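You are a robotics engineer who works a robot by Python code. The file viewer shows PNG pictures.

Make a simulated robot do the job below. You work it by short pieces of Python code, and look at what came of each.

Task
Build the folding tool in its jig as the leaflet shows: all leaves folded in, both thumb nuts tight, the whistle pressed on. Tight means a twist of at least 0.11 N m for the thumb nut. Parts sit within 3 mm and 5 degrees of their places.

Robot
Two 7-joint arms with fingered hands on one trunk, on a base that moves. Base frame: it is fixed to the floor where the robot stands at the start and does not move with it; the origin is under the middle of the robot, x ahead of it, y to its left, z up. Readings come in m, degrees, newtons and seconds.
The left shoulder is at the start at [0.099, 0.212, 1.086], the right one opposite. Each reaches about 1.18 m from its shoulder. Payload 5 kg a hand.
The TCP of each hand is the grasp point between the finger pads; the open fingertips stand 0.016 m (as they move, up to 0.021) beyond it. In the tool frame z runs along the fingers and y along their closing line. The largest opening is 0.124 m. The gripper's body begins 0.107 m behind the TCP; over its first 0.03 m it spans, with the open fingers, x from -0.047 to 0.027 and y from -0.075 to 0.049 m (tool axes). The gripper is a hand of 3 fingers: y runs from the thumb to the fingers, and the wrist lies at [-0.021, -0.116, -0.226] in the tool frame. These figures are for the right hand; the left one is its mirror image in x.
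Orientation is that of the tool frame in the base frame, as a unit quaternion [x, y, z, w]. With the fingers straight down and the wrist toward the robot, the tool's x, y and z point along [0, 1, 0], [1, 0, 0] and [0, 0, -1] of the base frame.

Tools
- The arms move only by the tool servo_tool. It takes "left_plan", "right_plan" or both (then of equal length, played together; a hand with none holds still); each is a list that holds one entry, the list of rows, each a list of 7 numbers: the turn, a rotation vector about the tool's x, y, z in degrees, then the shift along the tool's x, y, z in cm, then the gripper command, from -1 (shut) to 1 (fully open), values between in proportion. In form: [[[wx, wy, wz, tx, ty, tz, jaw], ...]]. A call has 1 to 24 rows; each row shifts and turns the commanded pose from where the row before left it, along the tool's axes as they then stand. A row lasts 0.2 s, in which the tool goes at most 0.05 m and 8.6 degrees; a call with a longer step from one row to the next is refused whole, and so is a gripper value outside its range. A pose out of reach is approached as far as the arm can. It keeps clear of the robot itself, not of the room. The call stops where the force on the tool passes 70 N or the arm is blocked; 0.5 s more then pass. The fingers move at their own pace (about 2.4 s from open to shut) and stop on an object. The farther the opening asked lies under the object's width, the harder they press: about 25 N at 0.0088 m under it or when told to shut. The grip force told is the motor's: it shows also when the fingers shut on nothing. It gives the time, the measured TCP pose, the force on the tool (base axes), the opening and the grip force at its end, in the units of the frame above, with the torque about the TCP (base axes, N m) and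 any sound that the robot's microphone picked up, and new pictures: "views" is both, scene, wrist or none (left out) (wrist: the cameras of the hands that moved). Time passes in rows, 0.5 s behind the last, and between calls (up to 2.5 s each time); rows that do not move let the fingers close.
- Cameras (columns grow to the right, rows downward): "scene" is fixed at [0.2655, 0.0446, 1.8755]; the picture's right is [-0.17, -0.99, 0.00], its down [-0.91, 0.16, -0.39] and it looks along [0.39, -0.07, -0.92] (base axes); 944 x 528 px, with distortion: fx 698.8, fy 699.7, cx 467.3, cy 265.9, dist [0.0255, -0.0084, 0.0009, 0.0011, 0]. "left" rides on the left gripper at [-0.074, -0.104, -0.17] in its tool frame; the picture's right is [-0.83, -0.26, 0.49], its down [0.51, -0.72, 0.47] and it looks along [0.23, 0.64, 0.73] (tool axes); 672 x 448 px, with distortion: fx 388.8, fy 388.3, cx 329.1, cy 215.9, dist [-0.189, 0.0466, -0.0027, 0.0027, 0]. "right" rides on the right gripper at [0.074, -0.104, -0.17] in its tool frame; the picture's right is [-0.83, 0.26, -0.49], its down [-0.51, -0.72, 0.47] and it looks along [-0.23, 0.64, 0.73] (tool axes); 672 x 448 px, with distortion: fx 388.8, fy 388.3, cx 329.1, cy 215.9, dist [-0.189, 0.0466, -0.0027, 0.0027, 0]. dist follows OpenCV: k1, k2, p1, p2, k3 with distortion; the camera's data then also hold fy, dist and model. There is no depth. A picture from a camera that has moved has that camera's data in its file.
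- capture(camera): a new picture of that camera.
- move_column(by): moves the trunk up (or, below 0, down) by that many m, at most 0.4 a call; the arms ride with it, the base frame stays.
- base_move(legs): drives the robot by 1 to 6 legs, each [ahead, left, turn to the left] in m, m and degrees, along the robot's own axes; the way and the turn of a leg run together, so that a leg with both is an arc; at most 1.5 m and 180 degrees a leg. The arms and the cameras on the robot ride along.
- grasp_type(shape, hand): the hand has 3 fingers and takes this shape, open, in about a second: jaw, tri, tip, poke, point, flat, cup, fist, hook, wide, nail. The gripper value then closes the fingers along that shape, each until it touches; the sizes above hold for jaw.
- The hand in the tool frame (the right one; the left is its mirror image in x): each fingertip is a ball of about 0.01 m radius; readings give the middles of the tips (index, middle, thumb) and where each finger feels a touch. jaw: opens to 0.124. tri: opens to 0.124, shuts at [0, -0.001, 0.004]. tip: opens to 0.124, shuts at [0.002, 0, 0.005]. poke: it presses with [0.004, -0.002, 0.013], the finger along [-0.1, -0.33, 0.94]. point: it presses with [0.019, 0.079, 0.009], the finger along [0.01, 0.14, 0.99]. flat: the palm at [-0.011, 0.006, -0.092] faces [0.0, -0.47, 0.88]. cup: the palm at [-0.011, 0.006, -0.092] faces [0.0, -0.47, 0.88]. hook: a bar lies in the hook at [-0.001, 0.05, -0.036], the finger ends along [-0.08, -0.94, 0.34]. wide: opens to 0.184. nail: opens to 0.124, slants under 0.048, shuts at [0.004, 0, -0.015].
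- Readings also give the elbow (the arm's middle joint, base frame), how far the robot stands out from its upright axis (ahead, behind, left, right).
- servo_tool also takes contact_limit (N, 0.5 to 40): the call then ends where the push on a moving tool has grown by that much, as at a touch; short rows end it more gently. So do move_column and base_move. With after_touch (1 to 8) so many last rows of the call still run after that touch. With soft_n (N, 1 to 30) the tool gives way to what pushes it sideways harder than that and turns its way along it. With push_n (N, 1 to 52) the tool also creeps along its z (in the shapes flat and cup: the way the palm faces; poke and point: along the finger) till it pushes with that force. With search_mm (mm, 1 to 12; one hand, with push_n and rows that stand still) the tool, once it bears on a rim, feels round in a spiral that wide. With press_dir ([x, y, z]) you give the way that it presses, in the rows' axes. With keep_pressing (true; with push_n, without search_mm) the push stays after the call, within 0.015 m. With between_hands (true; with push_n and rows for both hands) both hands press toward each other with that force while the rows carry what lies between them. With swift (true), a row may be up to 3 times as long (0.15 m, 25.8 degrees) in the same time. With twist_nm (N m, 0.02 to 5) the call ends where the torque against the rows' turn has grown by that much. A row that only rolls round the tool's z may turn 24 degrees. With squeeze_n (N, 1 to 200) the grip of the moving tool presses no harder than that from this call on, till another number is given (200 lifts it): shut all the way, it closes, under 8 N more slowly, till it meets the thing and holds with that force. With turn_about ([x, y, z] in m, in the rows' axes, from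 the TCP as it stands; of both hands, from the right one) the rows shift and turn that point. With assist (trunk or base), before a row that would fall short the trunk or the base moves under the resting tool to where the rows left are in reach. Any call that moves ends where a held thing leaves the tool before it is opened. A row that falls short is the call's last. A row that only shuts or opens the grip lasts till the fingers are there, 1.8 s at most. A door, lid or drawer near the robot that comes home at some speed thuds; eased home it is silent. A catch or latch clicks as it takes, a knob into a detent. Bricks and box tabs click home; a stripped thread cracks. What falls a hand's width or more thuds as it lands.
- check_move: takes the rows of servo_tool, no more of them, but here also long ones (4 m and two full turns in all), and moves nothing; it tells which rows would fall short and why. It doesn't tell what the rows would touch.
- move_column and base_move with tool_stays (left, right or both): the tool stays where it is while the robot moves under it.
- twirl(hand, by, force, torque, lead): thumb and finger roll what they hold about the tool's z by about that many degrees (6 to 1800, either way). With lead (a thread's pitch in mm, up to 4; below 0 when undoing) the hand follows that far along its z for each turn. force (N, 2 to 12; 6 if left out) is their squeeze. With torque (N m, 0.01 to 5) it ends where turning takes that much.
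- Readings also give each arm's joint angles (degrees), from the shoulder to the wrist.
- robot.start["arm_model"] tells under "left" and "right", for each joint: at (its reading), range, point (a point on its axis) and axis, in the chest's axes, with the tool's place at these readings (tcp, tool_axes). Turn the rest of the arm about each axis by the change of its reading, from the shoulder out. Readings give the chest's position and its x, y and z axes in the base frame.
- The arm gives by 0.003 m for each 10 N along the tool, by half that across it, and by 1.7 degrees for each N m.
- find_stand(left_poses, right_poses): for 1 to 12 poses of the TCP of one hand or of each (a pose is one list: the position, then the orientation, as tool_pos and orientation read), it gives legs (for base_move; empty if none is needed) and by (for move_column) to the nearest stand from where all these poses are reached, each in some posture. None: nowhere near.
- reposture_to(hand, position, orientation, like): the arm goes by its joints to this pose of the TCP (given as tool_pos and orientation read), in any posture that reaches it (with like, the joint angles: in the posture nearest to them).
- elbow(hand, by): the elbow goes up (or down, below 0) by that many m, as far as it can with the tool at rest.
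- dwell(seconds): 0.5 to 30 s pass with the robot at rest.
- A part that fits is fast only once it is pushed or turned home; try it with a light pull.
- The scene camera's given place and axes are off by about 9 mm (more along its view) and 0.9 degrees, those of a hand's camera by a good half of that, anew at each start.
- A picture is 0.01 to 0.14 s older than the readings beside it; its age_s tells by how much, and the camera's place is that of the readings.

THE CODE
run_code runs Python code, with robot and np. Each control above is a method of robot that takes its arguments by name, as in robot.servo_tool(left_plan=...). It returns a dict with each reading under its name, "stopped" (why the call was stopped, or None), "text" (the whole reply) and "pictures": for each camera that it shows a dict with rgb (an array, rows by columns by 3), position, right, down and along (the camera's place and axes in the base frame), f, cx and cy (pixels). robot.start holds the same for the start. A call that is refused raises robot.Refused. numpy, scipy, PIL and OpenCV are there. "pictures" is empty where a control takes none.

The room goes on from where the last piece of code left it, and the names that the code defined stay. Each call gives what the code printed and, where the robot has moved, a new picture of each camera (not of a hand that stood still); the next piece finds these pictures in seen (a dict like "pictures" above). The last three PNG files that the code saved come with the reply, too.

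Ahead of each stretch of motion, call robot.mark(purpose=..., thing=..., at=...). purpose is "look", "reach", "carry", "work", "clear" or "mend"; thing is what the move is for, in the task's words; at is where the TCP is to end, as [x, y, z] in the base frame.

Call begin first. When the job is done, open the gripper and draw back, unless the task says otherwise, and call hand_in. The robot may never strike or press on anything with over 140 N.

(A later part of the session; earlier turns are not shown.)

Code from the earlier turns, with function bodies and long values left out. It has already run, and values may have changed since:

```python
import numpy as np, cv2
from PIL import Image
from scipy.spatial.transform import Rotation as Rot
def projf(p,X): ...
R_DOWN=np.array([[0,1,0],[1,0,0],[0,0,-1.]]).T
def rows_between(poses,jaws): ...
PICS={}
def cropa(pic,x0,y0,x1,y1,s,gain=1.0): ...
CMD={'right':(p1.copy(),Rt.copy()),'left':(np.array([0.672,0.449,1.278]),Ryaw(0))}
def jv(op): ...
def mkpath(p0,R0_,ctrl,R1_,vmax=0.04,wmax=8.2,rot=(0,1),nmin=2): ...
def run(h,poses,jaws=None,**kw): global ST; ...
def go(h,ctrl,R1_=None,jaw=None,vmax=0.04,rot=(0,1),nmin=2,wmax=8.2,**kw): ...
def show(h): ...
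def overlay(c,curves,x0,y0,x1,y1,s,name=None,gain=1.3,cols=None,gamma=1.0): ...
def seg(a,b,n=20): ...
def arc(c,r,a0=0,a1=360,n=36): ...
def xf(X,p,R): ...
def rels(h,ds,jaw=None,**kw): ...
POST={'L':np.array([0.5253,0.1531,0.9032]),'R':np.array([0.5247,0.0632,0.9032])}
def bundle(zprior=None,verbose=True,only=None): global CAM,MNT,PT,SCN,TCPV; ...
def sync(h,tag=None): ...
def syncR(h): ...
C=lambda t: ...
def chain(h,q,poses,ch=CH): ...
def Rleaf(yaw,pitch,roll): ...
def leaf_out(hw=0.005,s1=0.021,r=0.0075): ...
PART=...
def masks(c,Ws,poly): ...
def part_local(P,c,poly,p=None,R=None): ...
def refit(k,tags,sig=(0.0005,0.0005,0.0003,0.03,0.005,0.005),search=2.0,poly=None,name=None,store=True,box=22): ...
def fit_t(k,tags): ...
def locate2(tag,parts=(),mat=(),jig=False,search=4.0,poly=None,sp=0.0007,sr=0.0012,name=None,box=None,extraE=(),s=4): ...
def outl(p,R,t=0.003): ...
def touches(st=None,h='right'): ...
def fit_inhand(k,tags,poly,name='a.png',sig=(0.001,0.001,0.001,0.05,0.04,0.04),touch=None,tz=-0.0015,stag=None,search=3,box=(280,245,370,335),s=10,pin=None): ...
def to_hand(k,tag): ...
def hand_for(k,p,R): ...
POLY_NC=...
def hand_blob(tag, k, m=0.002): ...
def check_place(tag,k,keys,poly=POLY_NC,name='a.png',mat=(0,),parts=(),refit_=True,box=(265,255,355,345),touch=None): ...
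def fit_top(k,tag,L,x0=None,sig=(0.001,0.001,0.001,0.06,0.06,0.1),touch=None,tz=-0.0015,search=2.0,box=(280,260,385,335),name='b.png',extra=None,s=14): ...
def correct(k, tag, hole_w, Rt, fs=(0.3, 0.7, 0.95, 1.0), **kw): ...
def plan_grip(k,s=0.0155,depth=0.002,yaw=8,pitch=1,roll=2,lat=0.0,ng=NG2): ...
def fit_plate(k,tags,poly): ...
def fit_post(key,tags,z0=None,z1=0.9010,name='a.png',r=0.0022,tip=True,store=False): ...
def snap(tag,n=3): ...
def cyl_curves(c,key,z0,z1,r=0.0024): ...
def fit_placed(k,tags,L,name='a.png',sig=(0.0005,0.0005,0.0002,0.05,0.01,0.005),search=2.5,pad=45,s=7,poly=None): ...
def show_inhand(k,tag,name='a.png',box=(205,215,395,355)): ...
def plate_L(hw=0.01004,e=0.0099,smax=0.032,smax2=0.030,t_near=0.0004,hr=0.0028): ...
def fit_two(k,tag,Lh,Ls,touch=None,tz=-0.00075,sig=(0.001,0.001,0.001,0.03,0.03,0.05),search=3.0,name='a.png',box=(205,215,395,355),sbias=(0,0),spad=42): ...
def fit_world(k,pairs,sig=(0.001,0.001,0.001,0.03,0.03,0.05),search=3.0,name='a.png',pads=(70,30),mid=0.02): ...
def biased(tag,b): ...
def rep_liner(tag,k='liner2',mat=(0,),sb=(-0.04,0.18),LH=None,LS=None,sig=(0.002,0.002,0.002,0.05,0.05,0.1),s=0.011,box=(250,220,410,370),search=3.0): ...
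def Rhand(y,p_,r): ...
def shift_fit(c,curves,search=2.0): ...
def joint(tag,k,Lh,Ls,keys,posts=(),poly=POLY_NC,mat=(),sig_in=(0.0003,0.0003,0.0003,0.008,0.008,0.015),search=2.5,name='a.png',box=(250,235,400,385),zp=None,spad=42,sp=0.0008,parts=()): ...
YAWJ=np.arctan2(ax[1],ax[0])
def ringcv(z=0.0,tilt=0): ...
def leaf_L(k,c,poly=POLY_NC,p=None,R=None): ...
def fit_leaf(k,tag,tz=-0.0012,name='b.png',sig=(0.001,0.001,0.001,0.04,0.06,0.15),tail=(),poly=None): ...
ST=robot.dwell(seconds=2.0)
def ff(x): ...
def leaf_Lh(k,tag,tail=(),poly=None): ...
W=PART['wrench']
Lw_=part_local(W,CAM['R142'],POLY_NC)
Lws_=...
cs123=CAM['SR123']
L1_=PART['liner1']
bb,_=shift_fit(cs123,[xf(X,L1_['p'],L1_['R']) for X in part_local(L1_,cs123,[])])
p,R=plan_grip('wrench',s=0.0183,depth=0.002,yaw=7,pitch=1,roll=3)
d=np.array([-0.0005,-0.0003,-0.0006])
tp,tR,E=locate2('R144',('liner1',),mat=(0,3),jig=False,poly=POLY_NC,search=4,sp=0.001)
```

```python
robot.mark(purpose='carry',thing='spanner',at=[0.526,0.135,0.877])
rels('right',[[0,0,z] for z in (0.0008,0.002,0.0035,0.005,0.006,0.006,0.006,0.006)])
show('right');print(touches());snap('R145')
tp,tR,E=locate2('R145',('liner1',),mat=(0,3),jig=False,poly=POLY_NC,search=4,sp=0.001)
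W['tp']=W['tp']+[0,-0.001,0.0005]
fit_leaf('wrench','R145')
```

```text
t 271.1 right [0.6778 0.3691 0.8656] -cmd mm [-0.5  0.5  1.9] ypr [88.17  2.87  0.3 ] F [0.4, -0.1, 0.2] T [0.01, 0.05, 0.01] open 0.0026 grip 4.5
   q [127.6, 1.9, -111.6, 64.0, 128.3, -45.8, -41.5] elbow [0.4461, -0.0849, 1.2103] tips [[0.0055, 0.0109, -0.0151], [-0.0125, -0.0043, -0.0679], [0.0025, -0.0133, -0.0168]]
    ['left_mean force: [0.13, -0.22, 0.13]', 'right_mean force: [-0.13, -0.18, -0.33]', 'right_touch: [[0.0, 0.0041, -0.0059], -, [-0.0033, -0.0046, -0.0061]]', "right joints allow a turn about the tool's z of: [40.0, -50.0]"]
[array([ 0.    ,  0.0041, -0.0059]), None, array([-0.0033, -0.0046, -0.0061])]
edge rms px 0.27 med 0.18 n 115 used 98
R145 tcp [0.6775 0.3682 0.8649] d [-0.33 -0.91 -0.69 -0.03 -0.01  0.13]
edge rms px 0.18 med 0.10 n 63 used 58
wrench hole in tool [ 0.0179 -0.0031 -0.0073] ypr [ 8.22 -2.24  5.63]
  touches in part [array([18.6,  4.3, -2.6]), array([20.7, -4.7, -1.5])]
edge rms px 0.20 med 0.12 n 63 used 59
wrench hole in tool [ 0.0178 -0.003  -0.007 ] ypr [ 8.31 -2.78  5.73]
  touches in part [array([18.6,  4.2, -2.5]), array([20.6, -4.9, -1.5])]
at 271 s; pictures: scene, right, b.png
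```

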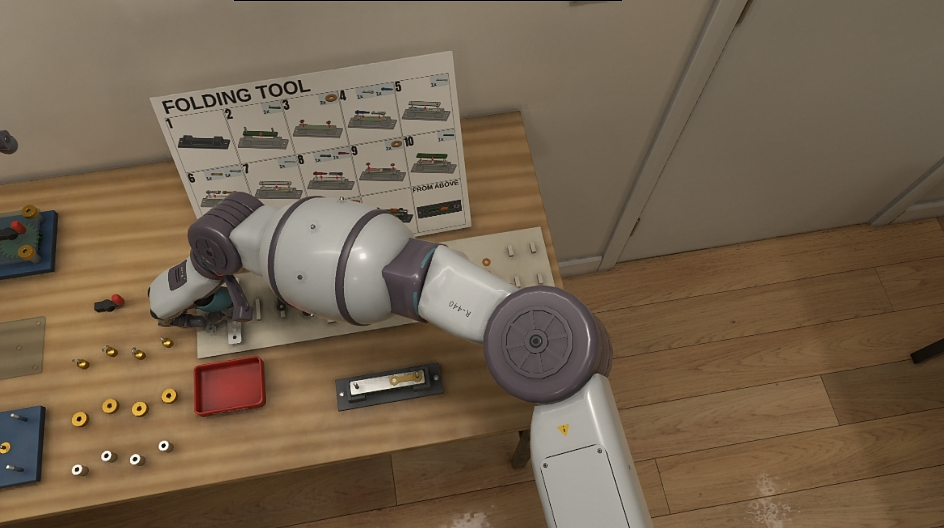

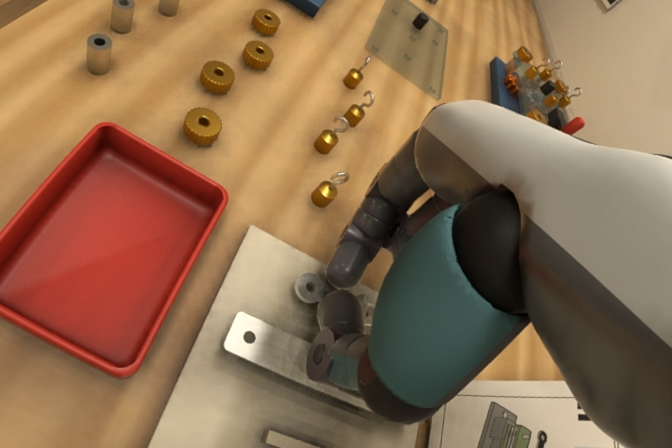

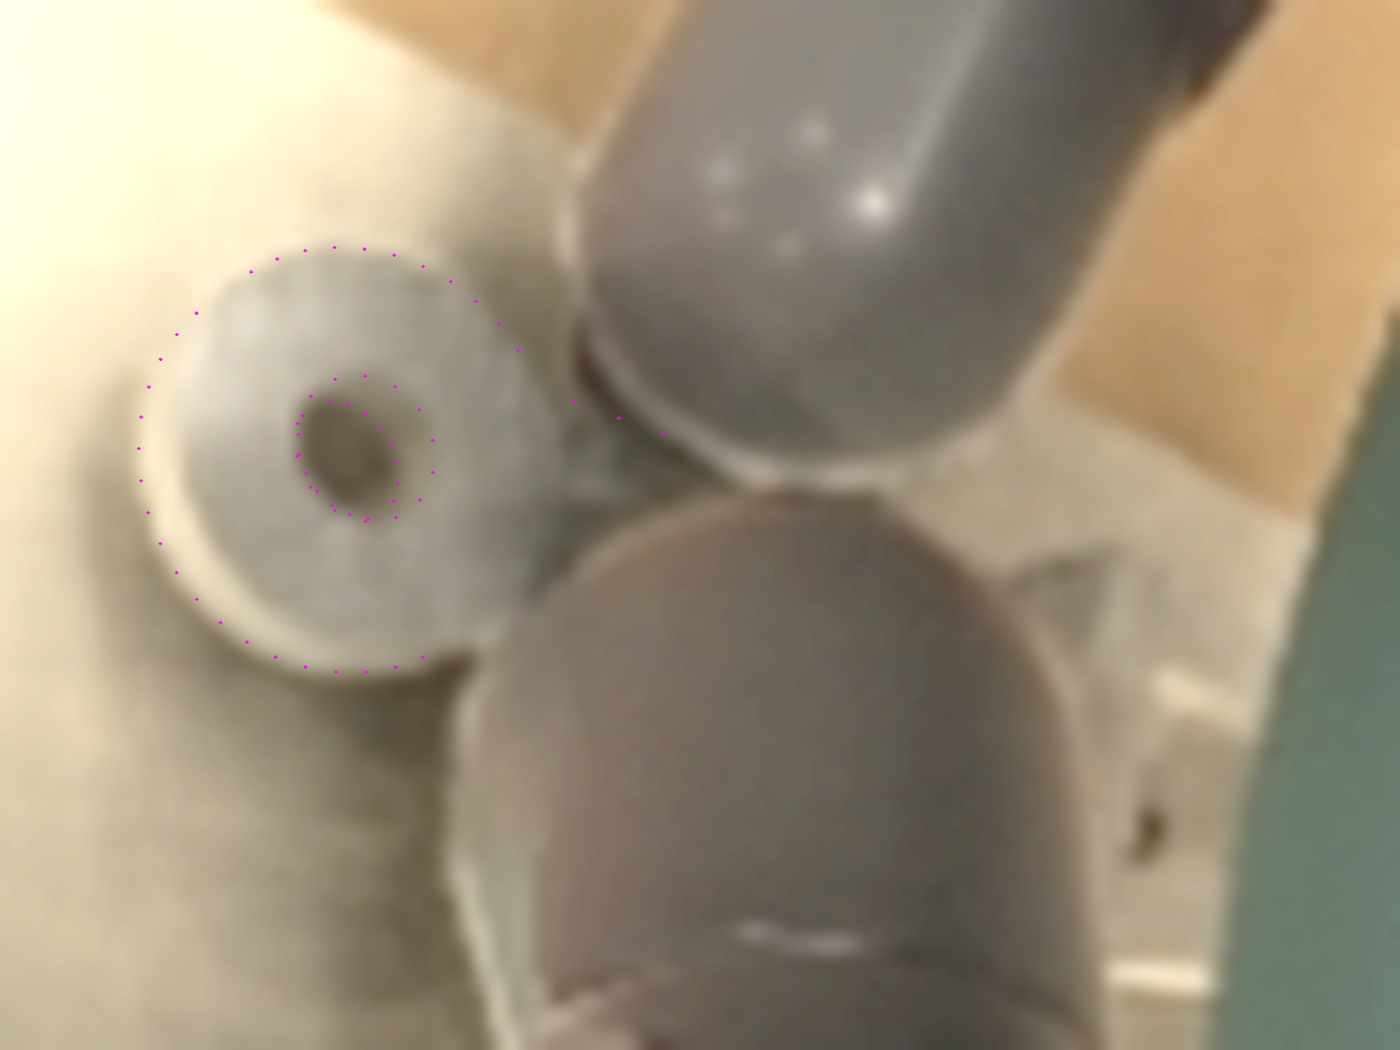

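```python
ims=[cropa(PICS[t],285,258,385,333,6,1.5) for t in ('R144','R145')]
Image.fromarray(np.hstack(ims+[np.clip(128+3*(ims[1].astype(int)-ims[0]),0,255).astype(np.uint8)])).save('b.png')
Rt=Rleaf(YAWJ-np.pi,np.radians(1.0),0)
p,R=hand_for('wrench',POST['L']+[0,0,0.003+0.006],Rt)
print(p,np.round(Rot.from_matrix(R@R_DOWN.T).as_euler('ZYX',degrees=True),2))
sync('right','R145');syncR('right');p0,R0=CMD['right']
poses=mkpath(p0,R0,[p0+[0,-0.01,0.045],p0+[-0.04,-0.09,0.08],p+[0.015,0.02,0.05],p],R,vmax=0.028,wmax=7.5,rot=(0.12,0.92))
print(len(poses))
for pp,RR_ in poses[::2]:
    pts=[pp+RR_@x for x in ([0.003,0,-0.005],[-0.002,0.035,-0.007],[0,-0.054,-0.014])]
    print(' | '.join('%.3f %.3f %.3f'%tuple(x) for x in pts))
print(robot.check_move(right_plan=[rows_between(poses,[-1]*len(poses))])['text'])
q=chain('right',np.array(ST['right_joint angles']),poses[3::4]+[poses[-1]])
```

```text
[0.5254 0.1353 0.9038] [-8.52  5.92  0.93]
20
0.675 0.369 0.870 | 0.681 0.403 0.870 | 0.676 0.315 0.882
0.674 0.366 0.877 | 0.680 0.401 0.877 | 0.675 0.313 0.889
0.669 0.354 0.895 | 0.678 0.388 0.895 | 0.666 0.300 0.907
0.654 0.326 0.915 | 0.672 0.357 0.915 | 0.638 0.275 0.927
0.630 0.287 0.931 | 0.655 0.312 0.931 | 0.601 0.242 0.943
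0.603 0.246 0.939 | 0.633 0.264 0.938 | 0.564 0.210 0.952
0.575 0.205 0.941 | 0.609 0.215 0.940 | 0.528 0.180 0.954
0.549 0.169 0.934 | 0.584 0.170 0.933 | 0.497 0.158 0.948
0.533 0.147 0.922 | 0.567 0.139 0.920 | 0.480 0.148 0.936
0.527 0.139 0.910 | 0.561 0.129 0.909 | 0.474 0.144 0.925
every row is in reach
right fingertips at the last pose, as now bent (base frame): [[0.539, 0.138, 0.917], [0.527, 0.12, 0.972], [0.516, 0.138, 0.923]]
[0.676 0.361 0.88 ] e 0.0000 m 28.2 [118.   5. -94.  65. 107. -55. -34.] elbow [ 0.444 -0.108  1.151]
[0.645 0.305 0.919] e 0.0000 m 39.1 [120.  16. -92.  86.  84. -54.  11.] elbow [ 0.434 -0.198  1.172]
[0.59  0.223 0.936] e 0.0000 m 37.6 [120.  26. -91. 106.  64. -68.  54.] elbow [ 0.41  -0.28   1.175]
[0.539 0.153 0.923] e 0.0000 m 25.4 [123.  31. -95. 119.  58. -83.  90.] elbow [ 0.394 -0.314  1.193]
[0.525 0.135 0.904] e 0.0000 m 23.3 [ 125.   31. -100.  121.   58.  -86.  102.] elbow [ 0.394 -0.312  1.206]
[0.525 0.135 0.904] e 0.0000 m 23.3 [ 126.   30. -101.  121.   58.  -86.  103.] elbow [ 0.394 -0.312  1.211]
at 271 s; pictures: scene, b.png
```

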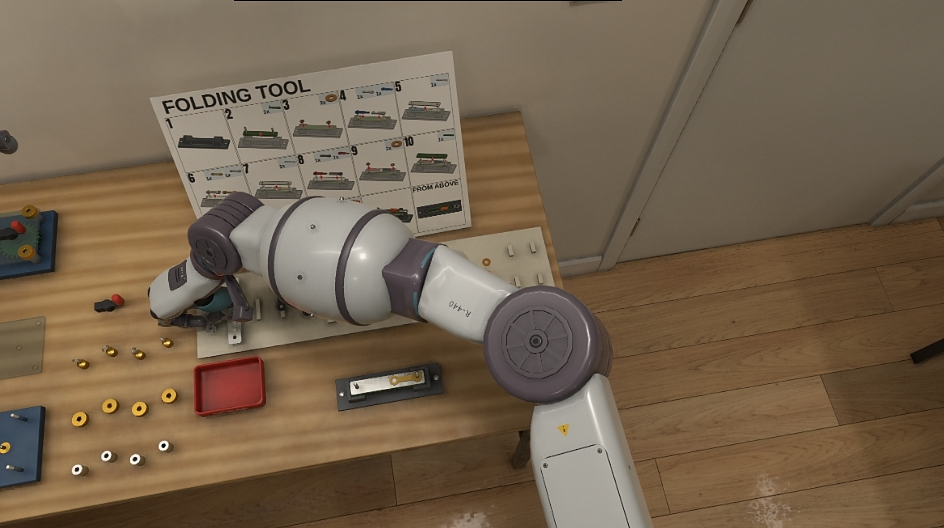

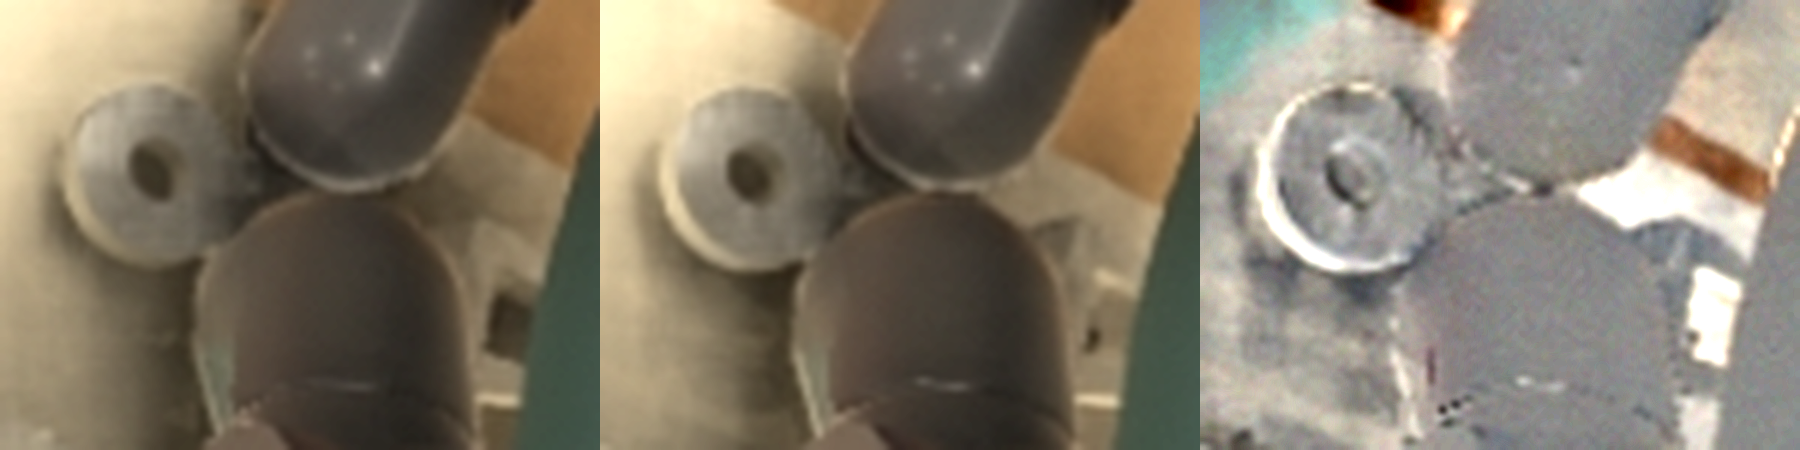

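```python
robot.mark(purpose='carry',thing='spanner',at=[float(x) for x in p])
run('right',poses)
show('right');print(touches());snap('R146')
tp,tR,E=locate2('R146',(),mat=(0,),jig=True,poly=POLY_NC+[hand_blob('R146','wrench')],search=5)
show_inhand('wrench','R146',box=(250,220,410,370))
```

```text
t 275.2 right [0.5266 0.1334 0.9051] -cmd mm [ 1.2 -1.9  1.3] ypr [-8.08  5.83  0.81] F [0.8, -0.2, -0.5] T [0.02, 0.03, 0.02] open 0.0025 grip 4.6
   q [146.3, 23.9, -121.6, 120.8, 66.7, -68.1, 111.1] elbow [0.3836, -0.2655, 1.3457] tips [[0.0055, 0.0109, -0.0151], [-0.0125, -0.0043, -0.0679], [0.0025, -0.0133, -0.0168]]
    ['right_touch: [[-0.0004, 0.0031, -0.0052], -, [-0.0012, -0.0062, -0.0051]]', "right joints allow a turn about the tool's z of: [110.0, -60.0]"]
[array([-0.0004,  0.0031, -0.0052]), None, array([-0.0012, -0.0062, -0.0051])]
edge rms px 0.19 med 0.11 n 156 used 155
R146 tcp [0.5262 0.134  0.9065] d [-0.41  0.61  1.41 -0.05 -0.1   0.08]
at 275 s; pictures: scene, right, a.png
```

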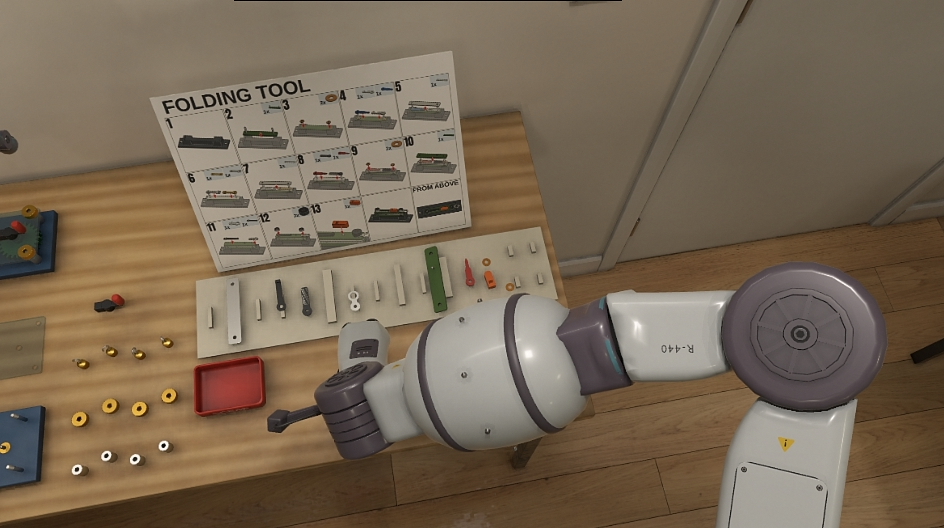

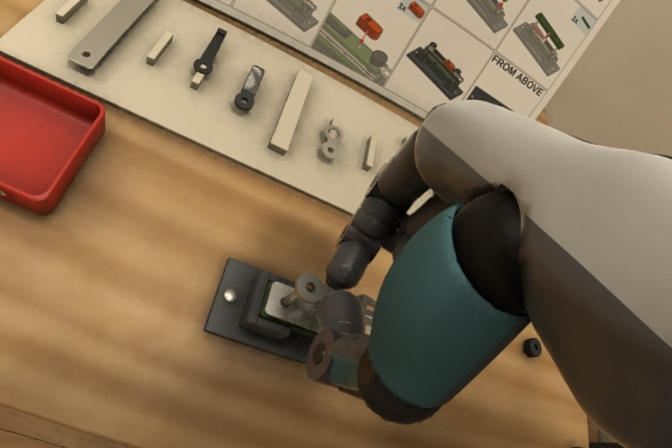

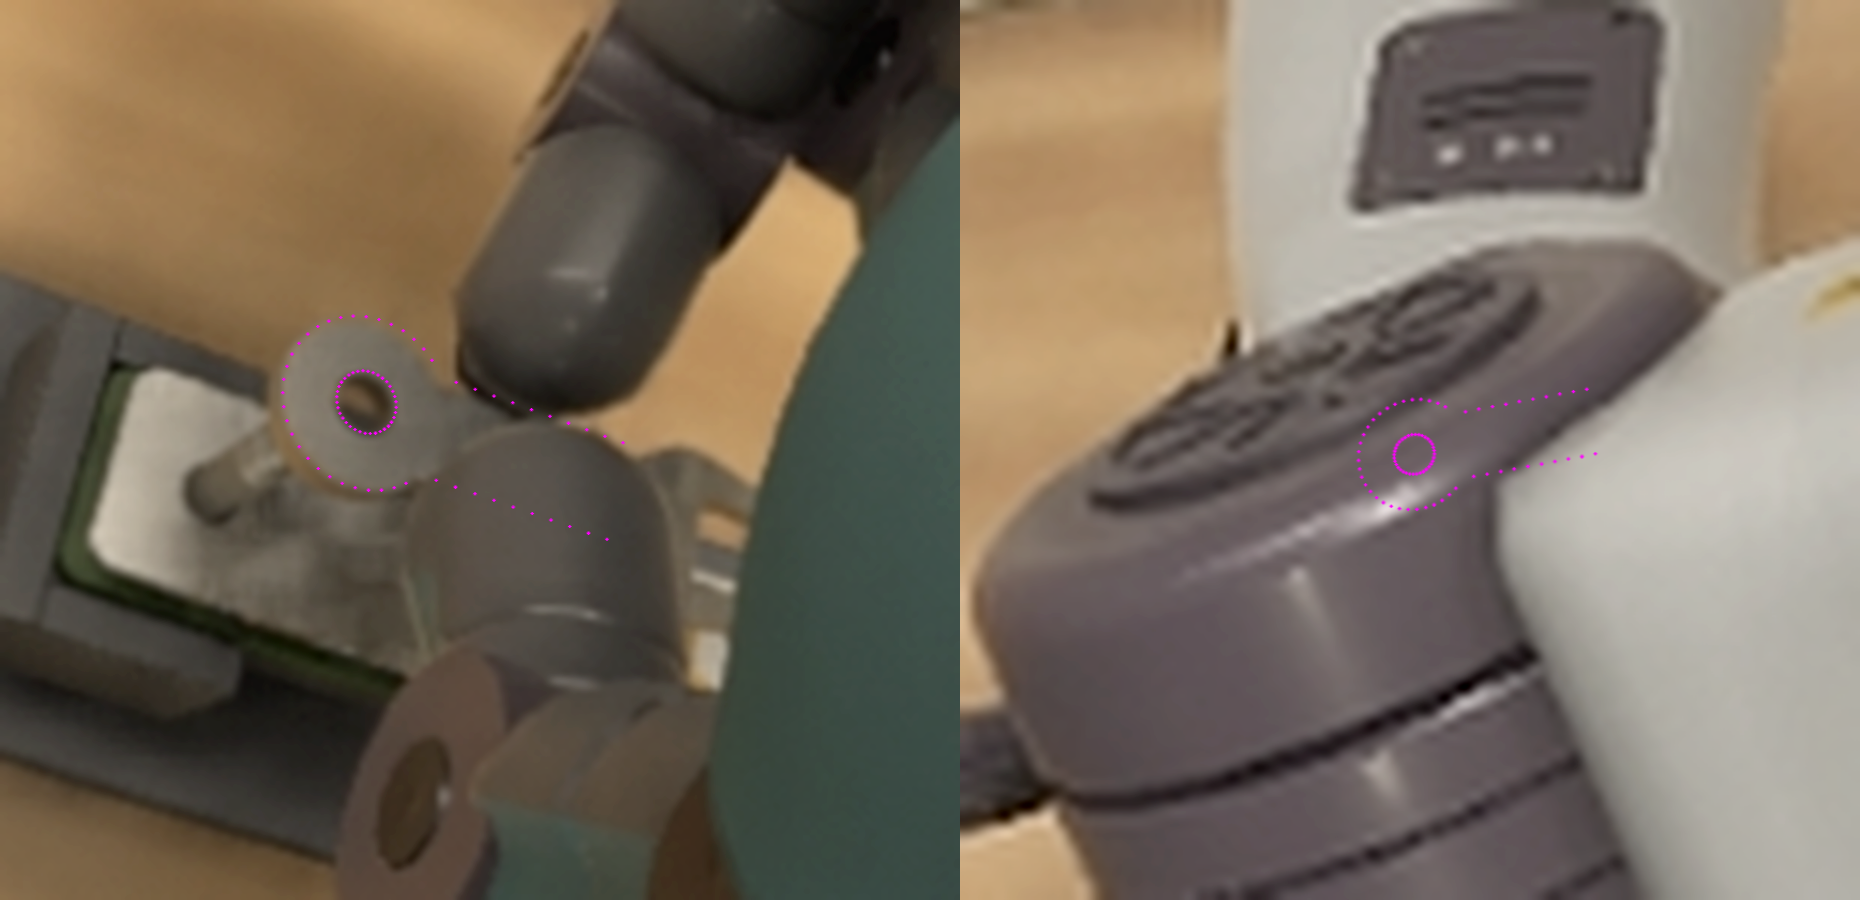

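```python
LW=[X for X in leaf_Lh('wrench','R146')]
out=joint('R146','wrench',LW,None,'L',posts='L',mat=(0,),parts=('file','liner1','liner2'),sig_in=(0.0003,0.0003,0.0003,0.01,0.02,0.02),box=(265,250,385,370),spad=16)
def rect(c,p,R,x0,x1,y0,y1,res=0.00005,gain=1.4):
    xs=np.arange(x0,x1,res);ys=np.arange(y1,y0,-res);X,Y_=np.meshgrid(xs,ys);pts=xf(np.stack([X.ravel(),Y_.ravel(),0*X.ravel()],1),p,R)
    uv=projf(c,pts).reshape(len(ys),len(xs),2).astype(np.float32);im=np.clip(cv2.remap(c['rgb'].astype(np.float32),uv[...,0],uv[...,1],cv2.INTER_CUBIC)*gain,0,255).astype(np.uint8)
    for y in np.arange(-0.01,0.0101,0.0025):
        r=int(round((y1-y)/res))
        for xx in range(0,im.shape[1],12 if abs(y)>1e-6 else 4): 
            if 0<=r<im.shape[0]: im[r,xx]=(255,0,255)
    for x in np.arange(-0.01,x1,0.005):
        q=int(round((x-x0)/res))
        if 0<=q<im.shape[1]: im[::12,q]=(255,0,255)
    return im
tp,tR=TCPV['R146']
i1=rect(CAM['R146'],W['p'],W['R'],-0.012,0.048,-0.012,0.012,0.00004)
i2=rect(CAM['R143'],np.array([0.6592,0.3674,0.8662]),Rleaf(np.radians(5.39),0,0),-0.012,0.048,-0.012,0.012,0.00004)
Image.fromarray(np.vstack([i1,i2])).save('b.png')
```

```text
edge rms px 0.33 med 0.27 n 326 used 311
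R146 tcp [0.5268 0.1338 0.9048] d [ 0.17  0.45 -0.31 -0.16  0.01 -0.21]
edge rms px 0.31 med 0.23 n 410 used 381
tcp [0.5266 0.1338 0.9049] -read [-0.04  0.43 -0.16] in hand [ 0.0179 -0.0032 -0.0068] [ 8.16 -2.41  4.71]
part [0.5267 0.1518 0.9122] [-90.05  -0.96  -0.91]
L post - hole bottom mm [-0.78  1.37 -6.85]
at 275 s; pictures: a.png, b.png
```

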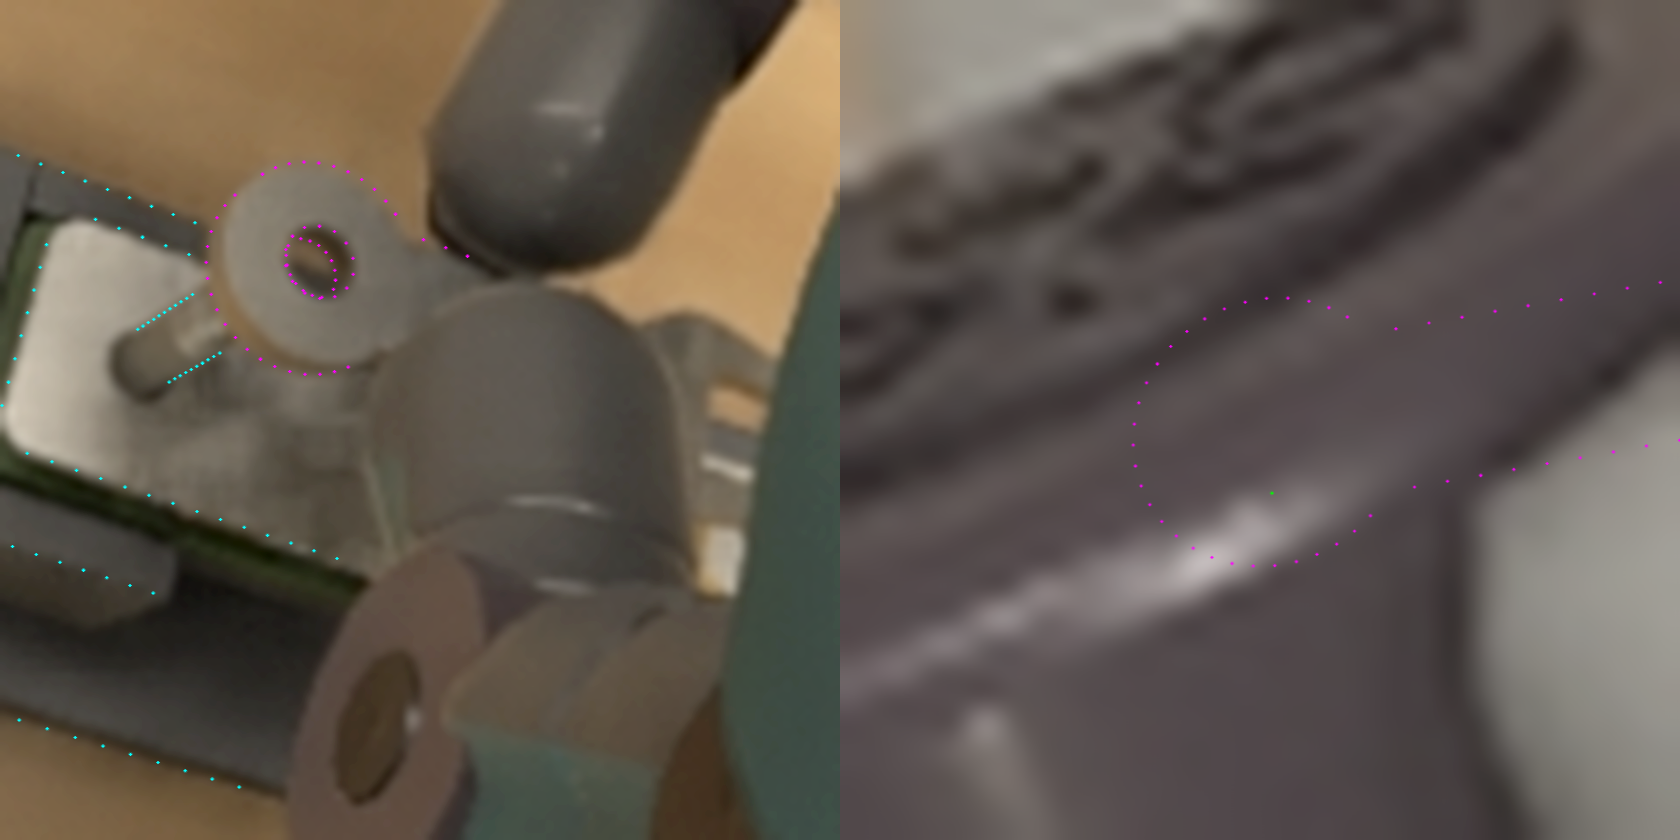

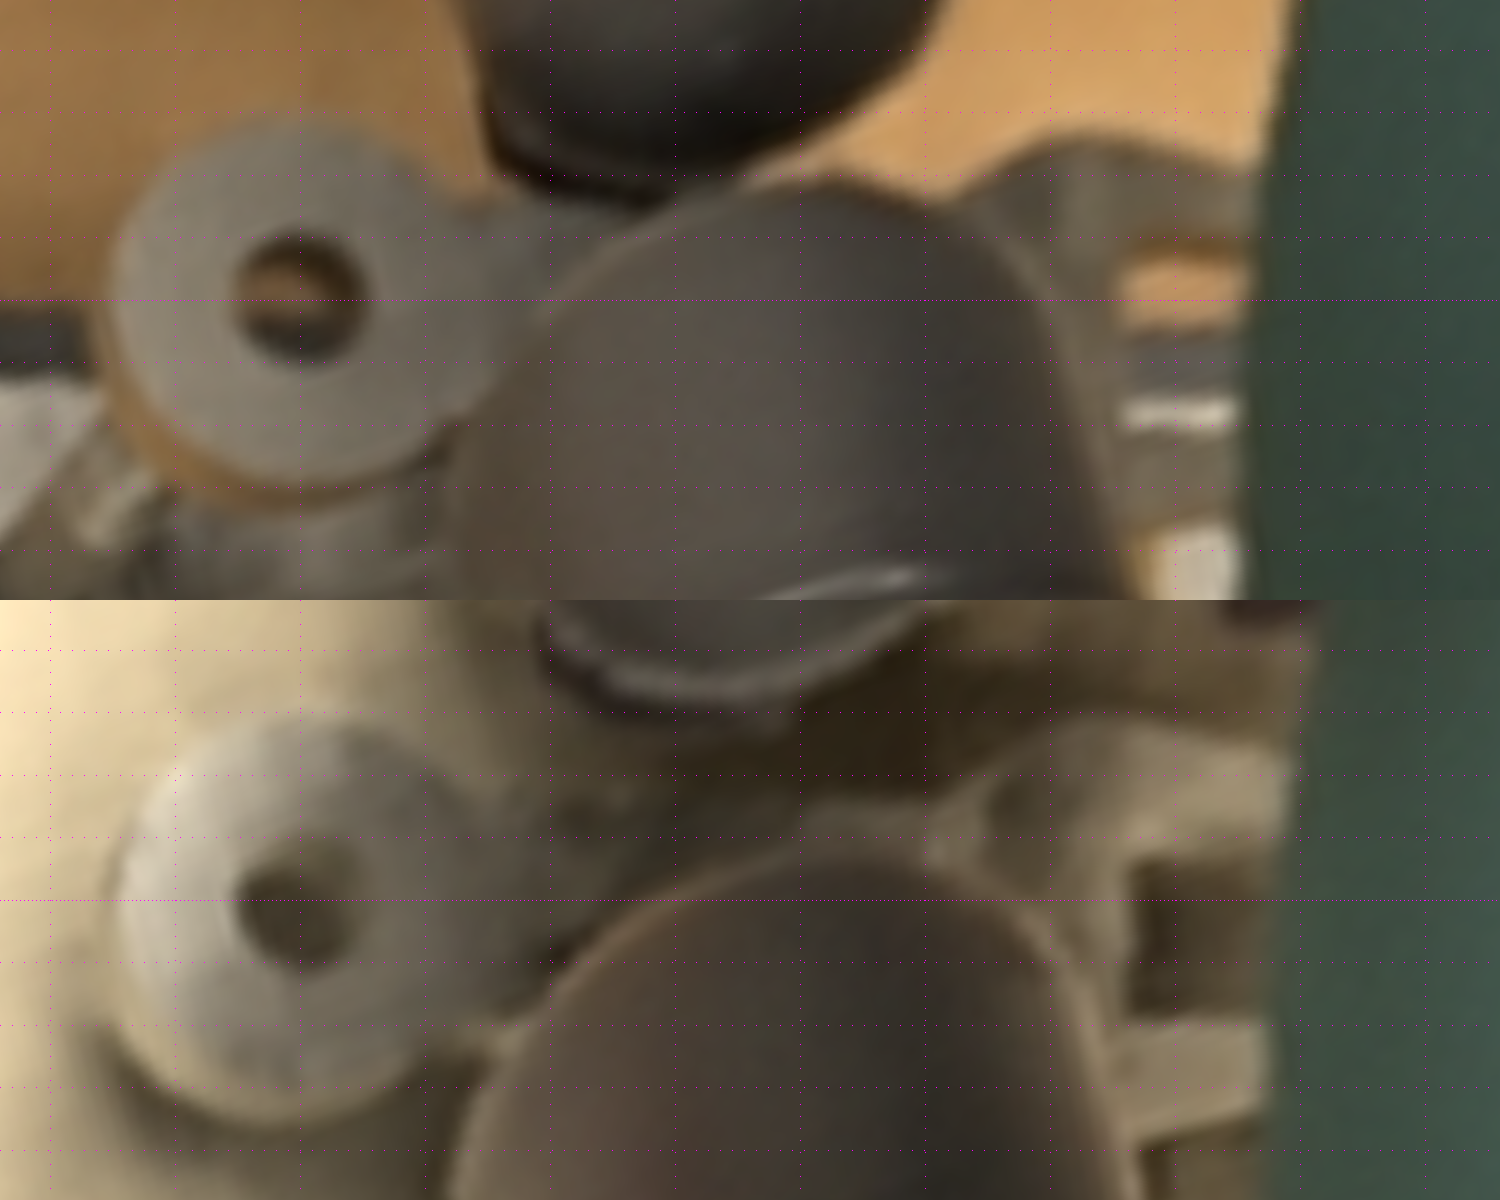

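```python
W['tR']=W['tR']@Rleaf(np.radians(-1.7),0,0);W['R']=TCPV['R146'][1]@W['tR']
W['out']=leaf_out(0.0043,0.024)
Rt=Rleaf(YAWJ-np.pi+np.radians(0.5),np.radians(1.2),0)
h0=W['p'];tgt=POST['L']+[0,0,0.003+0.0022];tgt[:2]=h0[:2]+(tgt[:2]-h0[:2])*0.85
correct('wrench','R146',tgt,Rt,fs=(0.2,0.55,0.85,1.0))
show('right');snap('R147')
LW=[X for X in leaf_Lh('wrench','R147') if X[:,0].max()<0.008]
out=joint('R147','wrench',LW,None,'L',posts='L',mat=(0,),parts=('liner2',),sig_in=(0.0002,0.0002,0.0002,0.003,0.01,0.01),box=(265,250,385,370),spad=16)
```

```text
t 276.6 right [0.5265 0.1359 0.9005] -cmd mm [-0.2  1.   0.1] ypr [-6.39  5.14  0.44] F [-0.1, -0.5, 0.5] T [0.0, 0.0, -0.03] open 0.0025 grip 5.3
   q [145.9, 23.9, -121.9, 121.3, 64.9, -67.6, 110.7] elbow [0.3842, -0.2675, 1.3439] tips [[0.0055, 0.0109, -0.0151], [-0.0125, -0.0043, -0.0679], [0.0025, -0.0133, -0.0168]]
    ['right_touch: [[-0.0009, 0.0031, -0.006], -, [-0.001, -0.0056, -0.0059]]', "right joints allow a turn about the tool's z of: [110.0, -60.0]"]
edge rms px 0.21 med 0.10 n 177 used 177
R147 tcp [0.525  0.1359 0.9021] d [-1.45 -0.04  1.56  0.   -0.07  0.01]
edge rms px 0.20 med 0.11 n 240 used 228
tcp [0.525  0.1359 0.9021] -read [-1.49 -0.04  1.59] in hand [ 0.0179 -0.0032 -0.0068] [ 6.46 -2.32  4.69]
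part [0.5245 0.1539 0.9093] [-89.77  -1.29  -0.28]
L post - hole bottom mm [ 1.46 -0.68 -3.87]
at 277 s; pictures: scene, right, a.png
```

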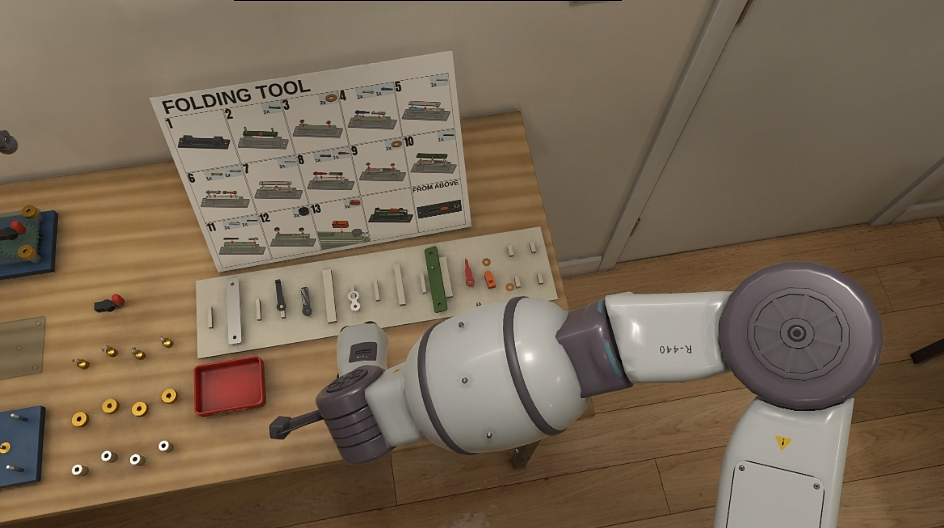

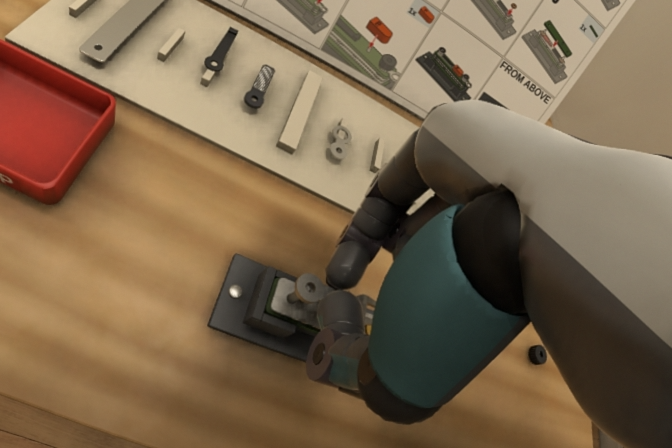

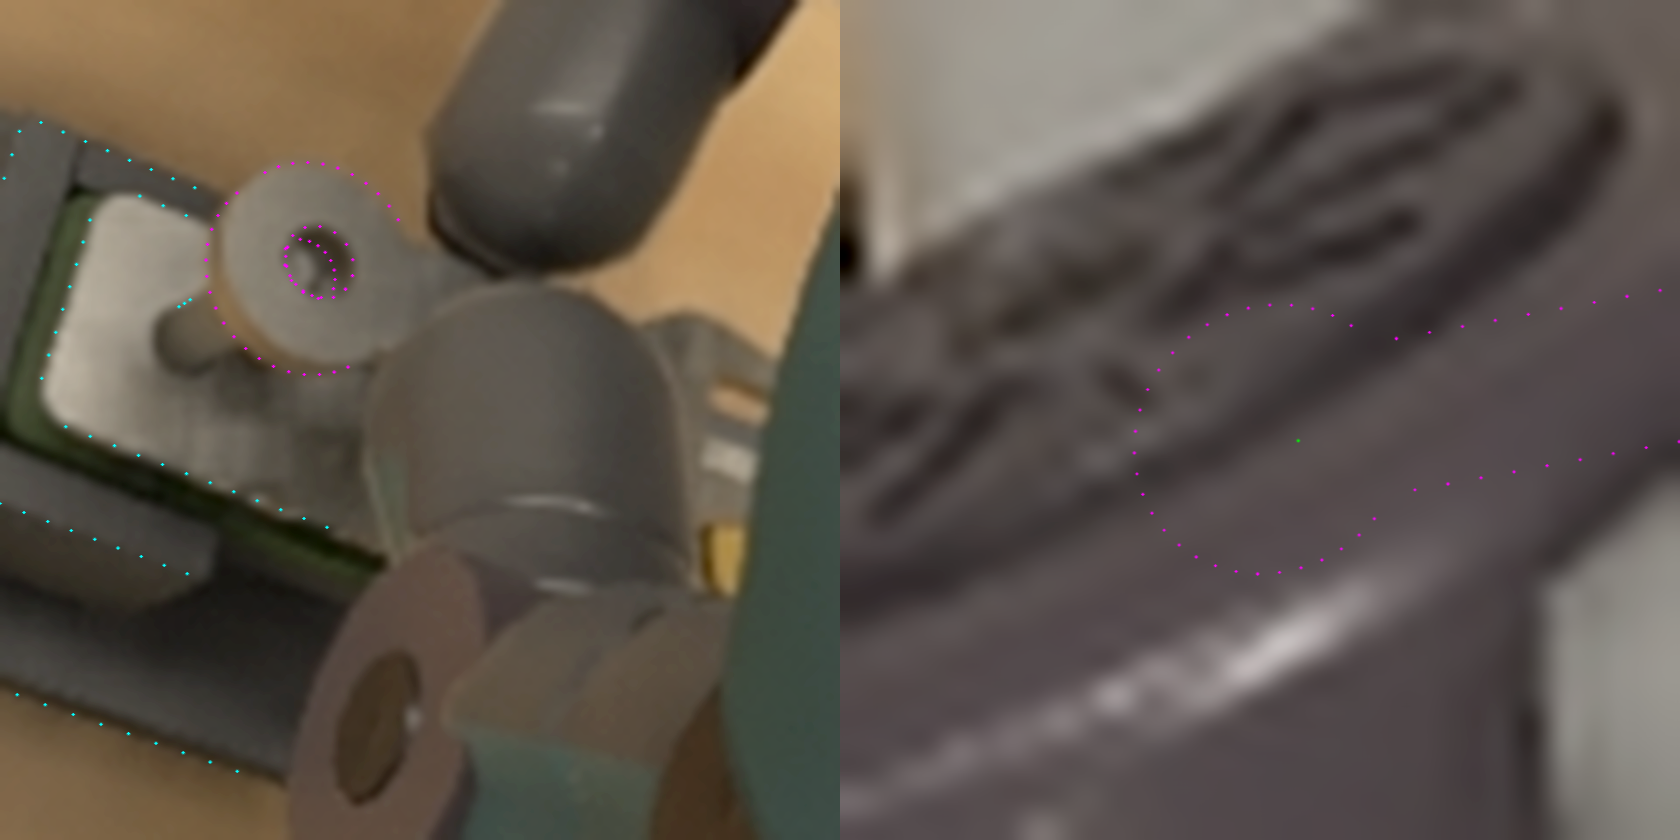

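```python
CMD['right']=tuple(x.copy() for x in TCPV['R147'])
e=np.array([0.0009,-0.00045,0])
rels('right',[e*0.5+[0,0,-0.0006],e*0.9+[0,0,-0.0015],e+[0,0,-0.0022]])
show('right');snap('R148')
LW2=[X for X in LW if np.linalg.norm(X[:,:2],axis=1).min()>0.004]
out=joint('R148','wrench',LW2,None,'L',posts='L',mat=(0,),parts=('liner2',),sig_in=(0.0001,0.0001,0.0001,0.003,0.005,0.005),box=(285,265,335,315),spad=16)
c=CAM['R148'];cv=[xf(arc([0,0,0],0.0027),W['p'],W['R']),xf(arc([0,0,-0.003],0.0027),W['p'],W['R']),arc(POST['L'],0.0016),arc(POST['L']-[0,0,0.0008],0.0024)]
Image.fromarray(np.hstack([overlay(c,cv,295,273,325,303,30,gain=1.8,gamma=0.8),overlay(c,[],295,273,325,303,30,gain=1.8,gamma=0.8)])).save('b.png')
```

```text
t 277.3 right [0.5263 0.1334 0.8973] -cmd mm [ 0.4 -2.  -2.6] ypr [-6.22  5.31  0.6 ] F [-0.4, -0.6, 0.7] T [-0.01, -0.02, 0.0] open 0.0025 grip 4.4
   q [145.6, 24.0, -122.0, 121.2, 64.6, -67.5, 110.7] elbow [0.3854, -0.2664, 1.3438] tips [[0.0055, 0.0109, -0.0151], [-0.0125, -0.0043, -0.0679], [0.0025, -0.0133, -0.0168]]
    ['right_touch: [[-0.0004, 0.0024, -0.0059], -, [-0.0013, -0.0066, -0.0054]]', "right joints allow a turn about the tool's z of: [110.0, -60.0]"]
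edge rms px 0.23 med 0.11 n 178 used 178
R148 tcp [0.526  0.1344 0.8996] d [-0.3   1.04  2.3   0.01 -0.13 -0.02]
edge rms px 0.22 med 0.11 n 214 used 210
tcp [0.526  0.1344 0.8996] -read [-0.33  1.03  2.29] in hand [ 0.0179 -0.0032 -0.0068] [ 6.46 -2.32  4.69]
part [0.5254 0.1524 0.9068] [-89.66  -1.11  -0.37]
L post - hole bottom mm [ 0.52  0.79 -1.44]
at 277 s; pictures: scene, a.png, b.png
```

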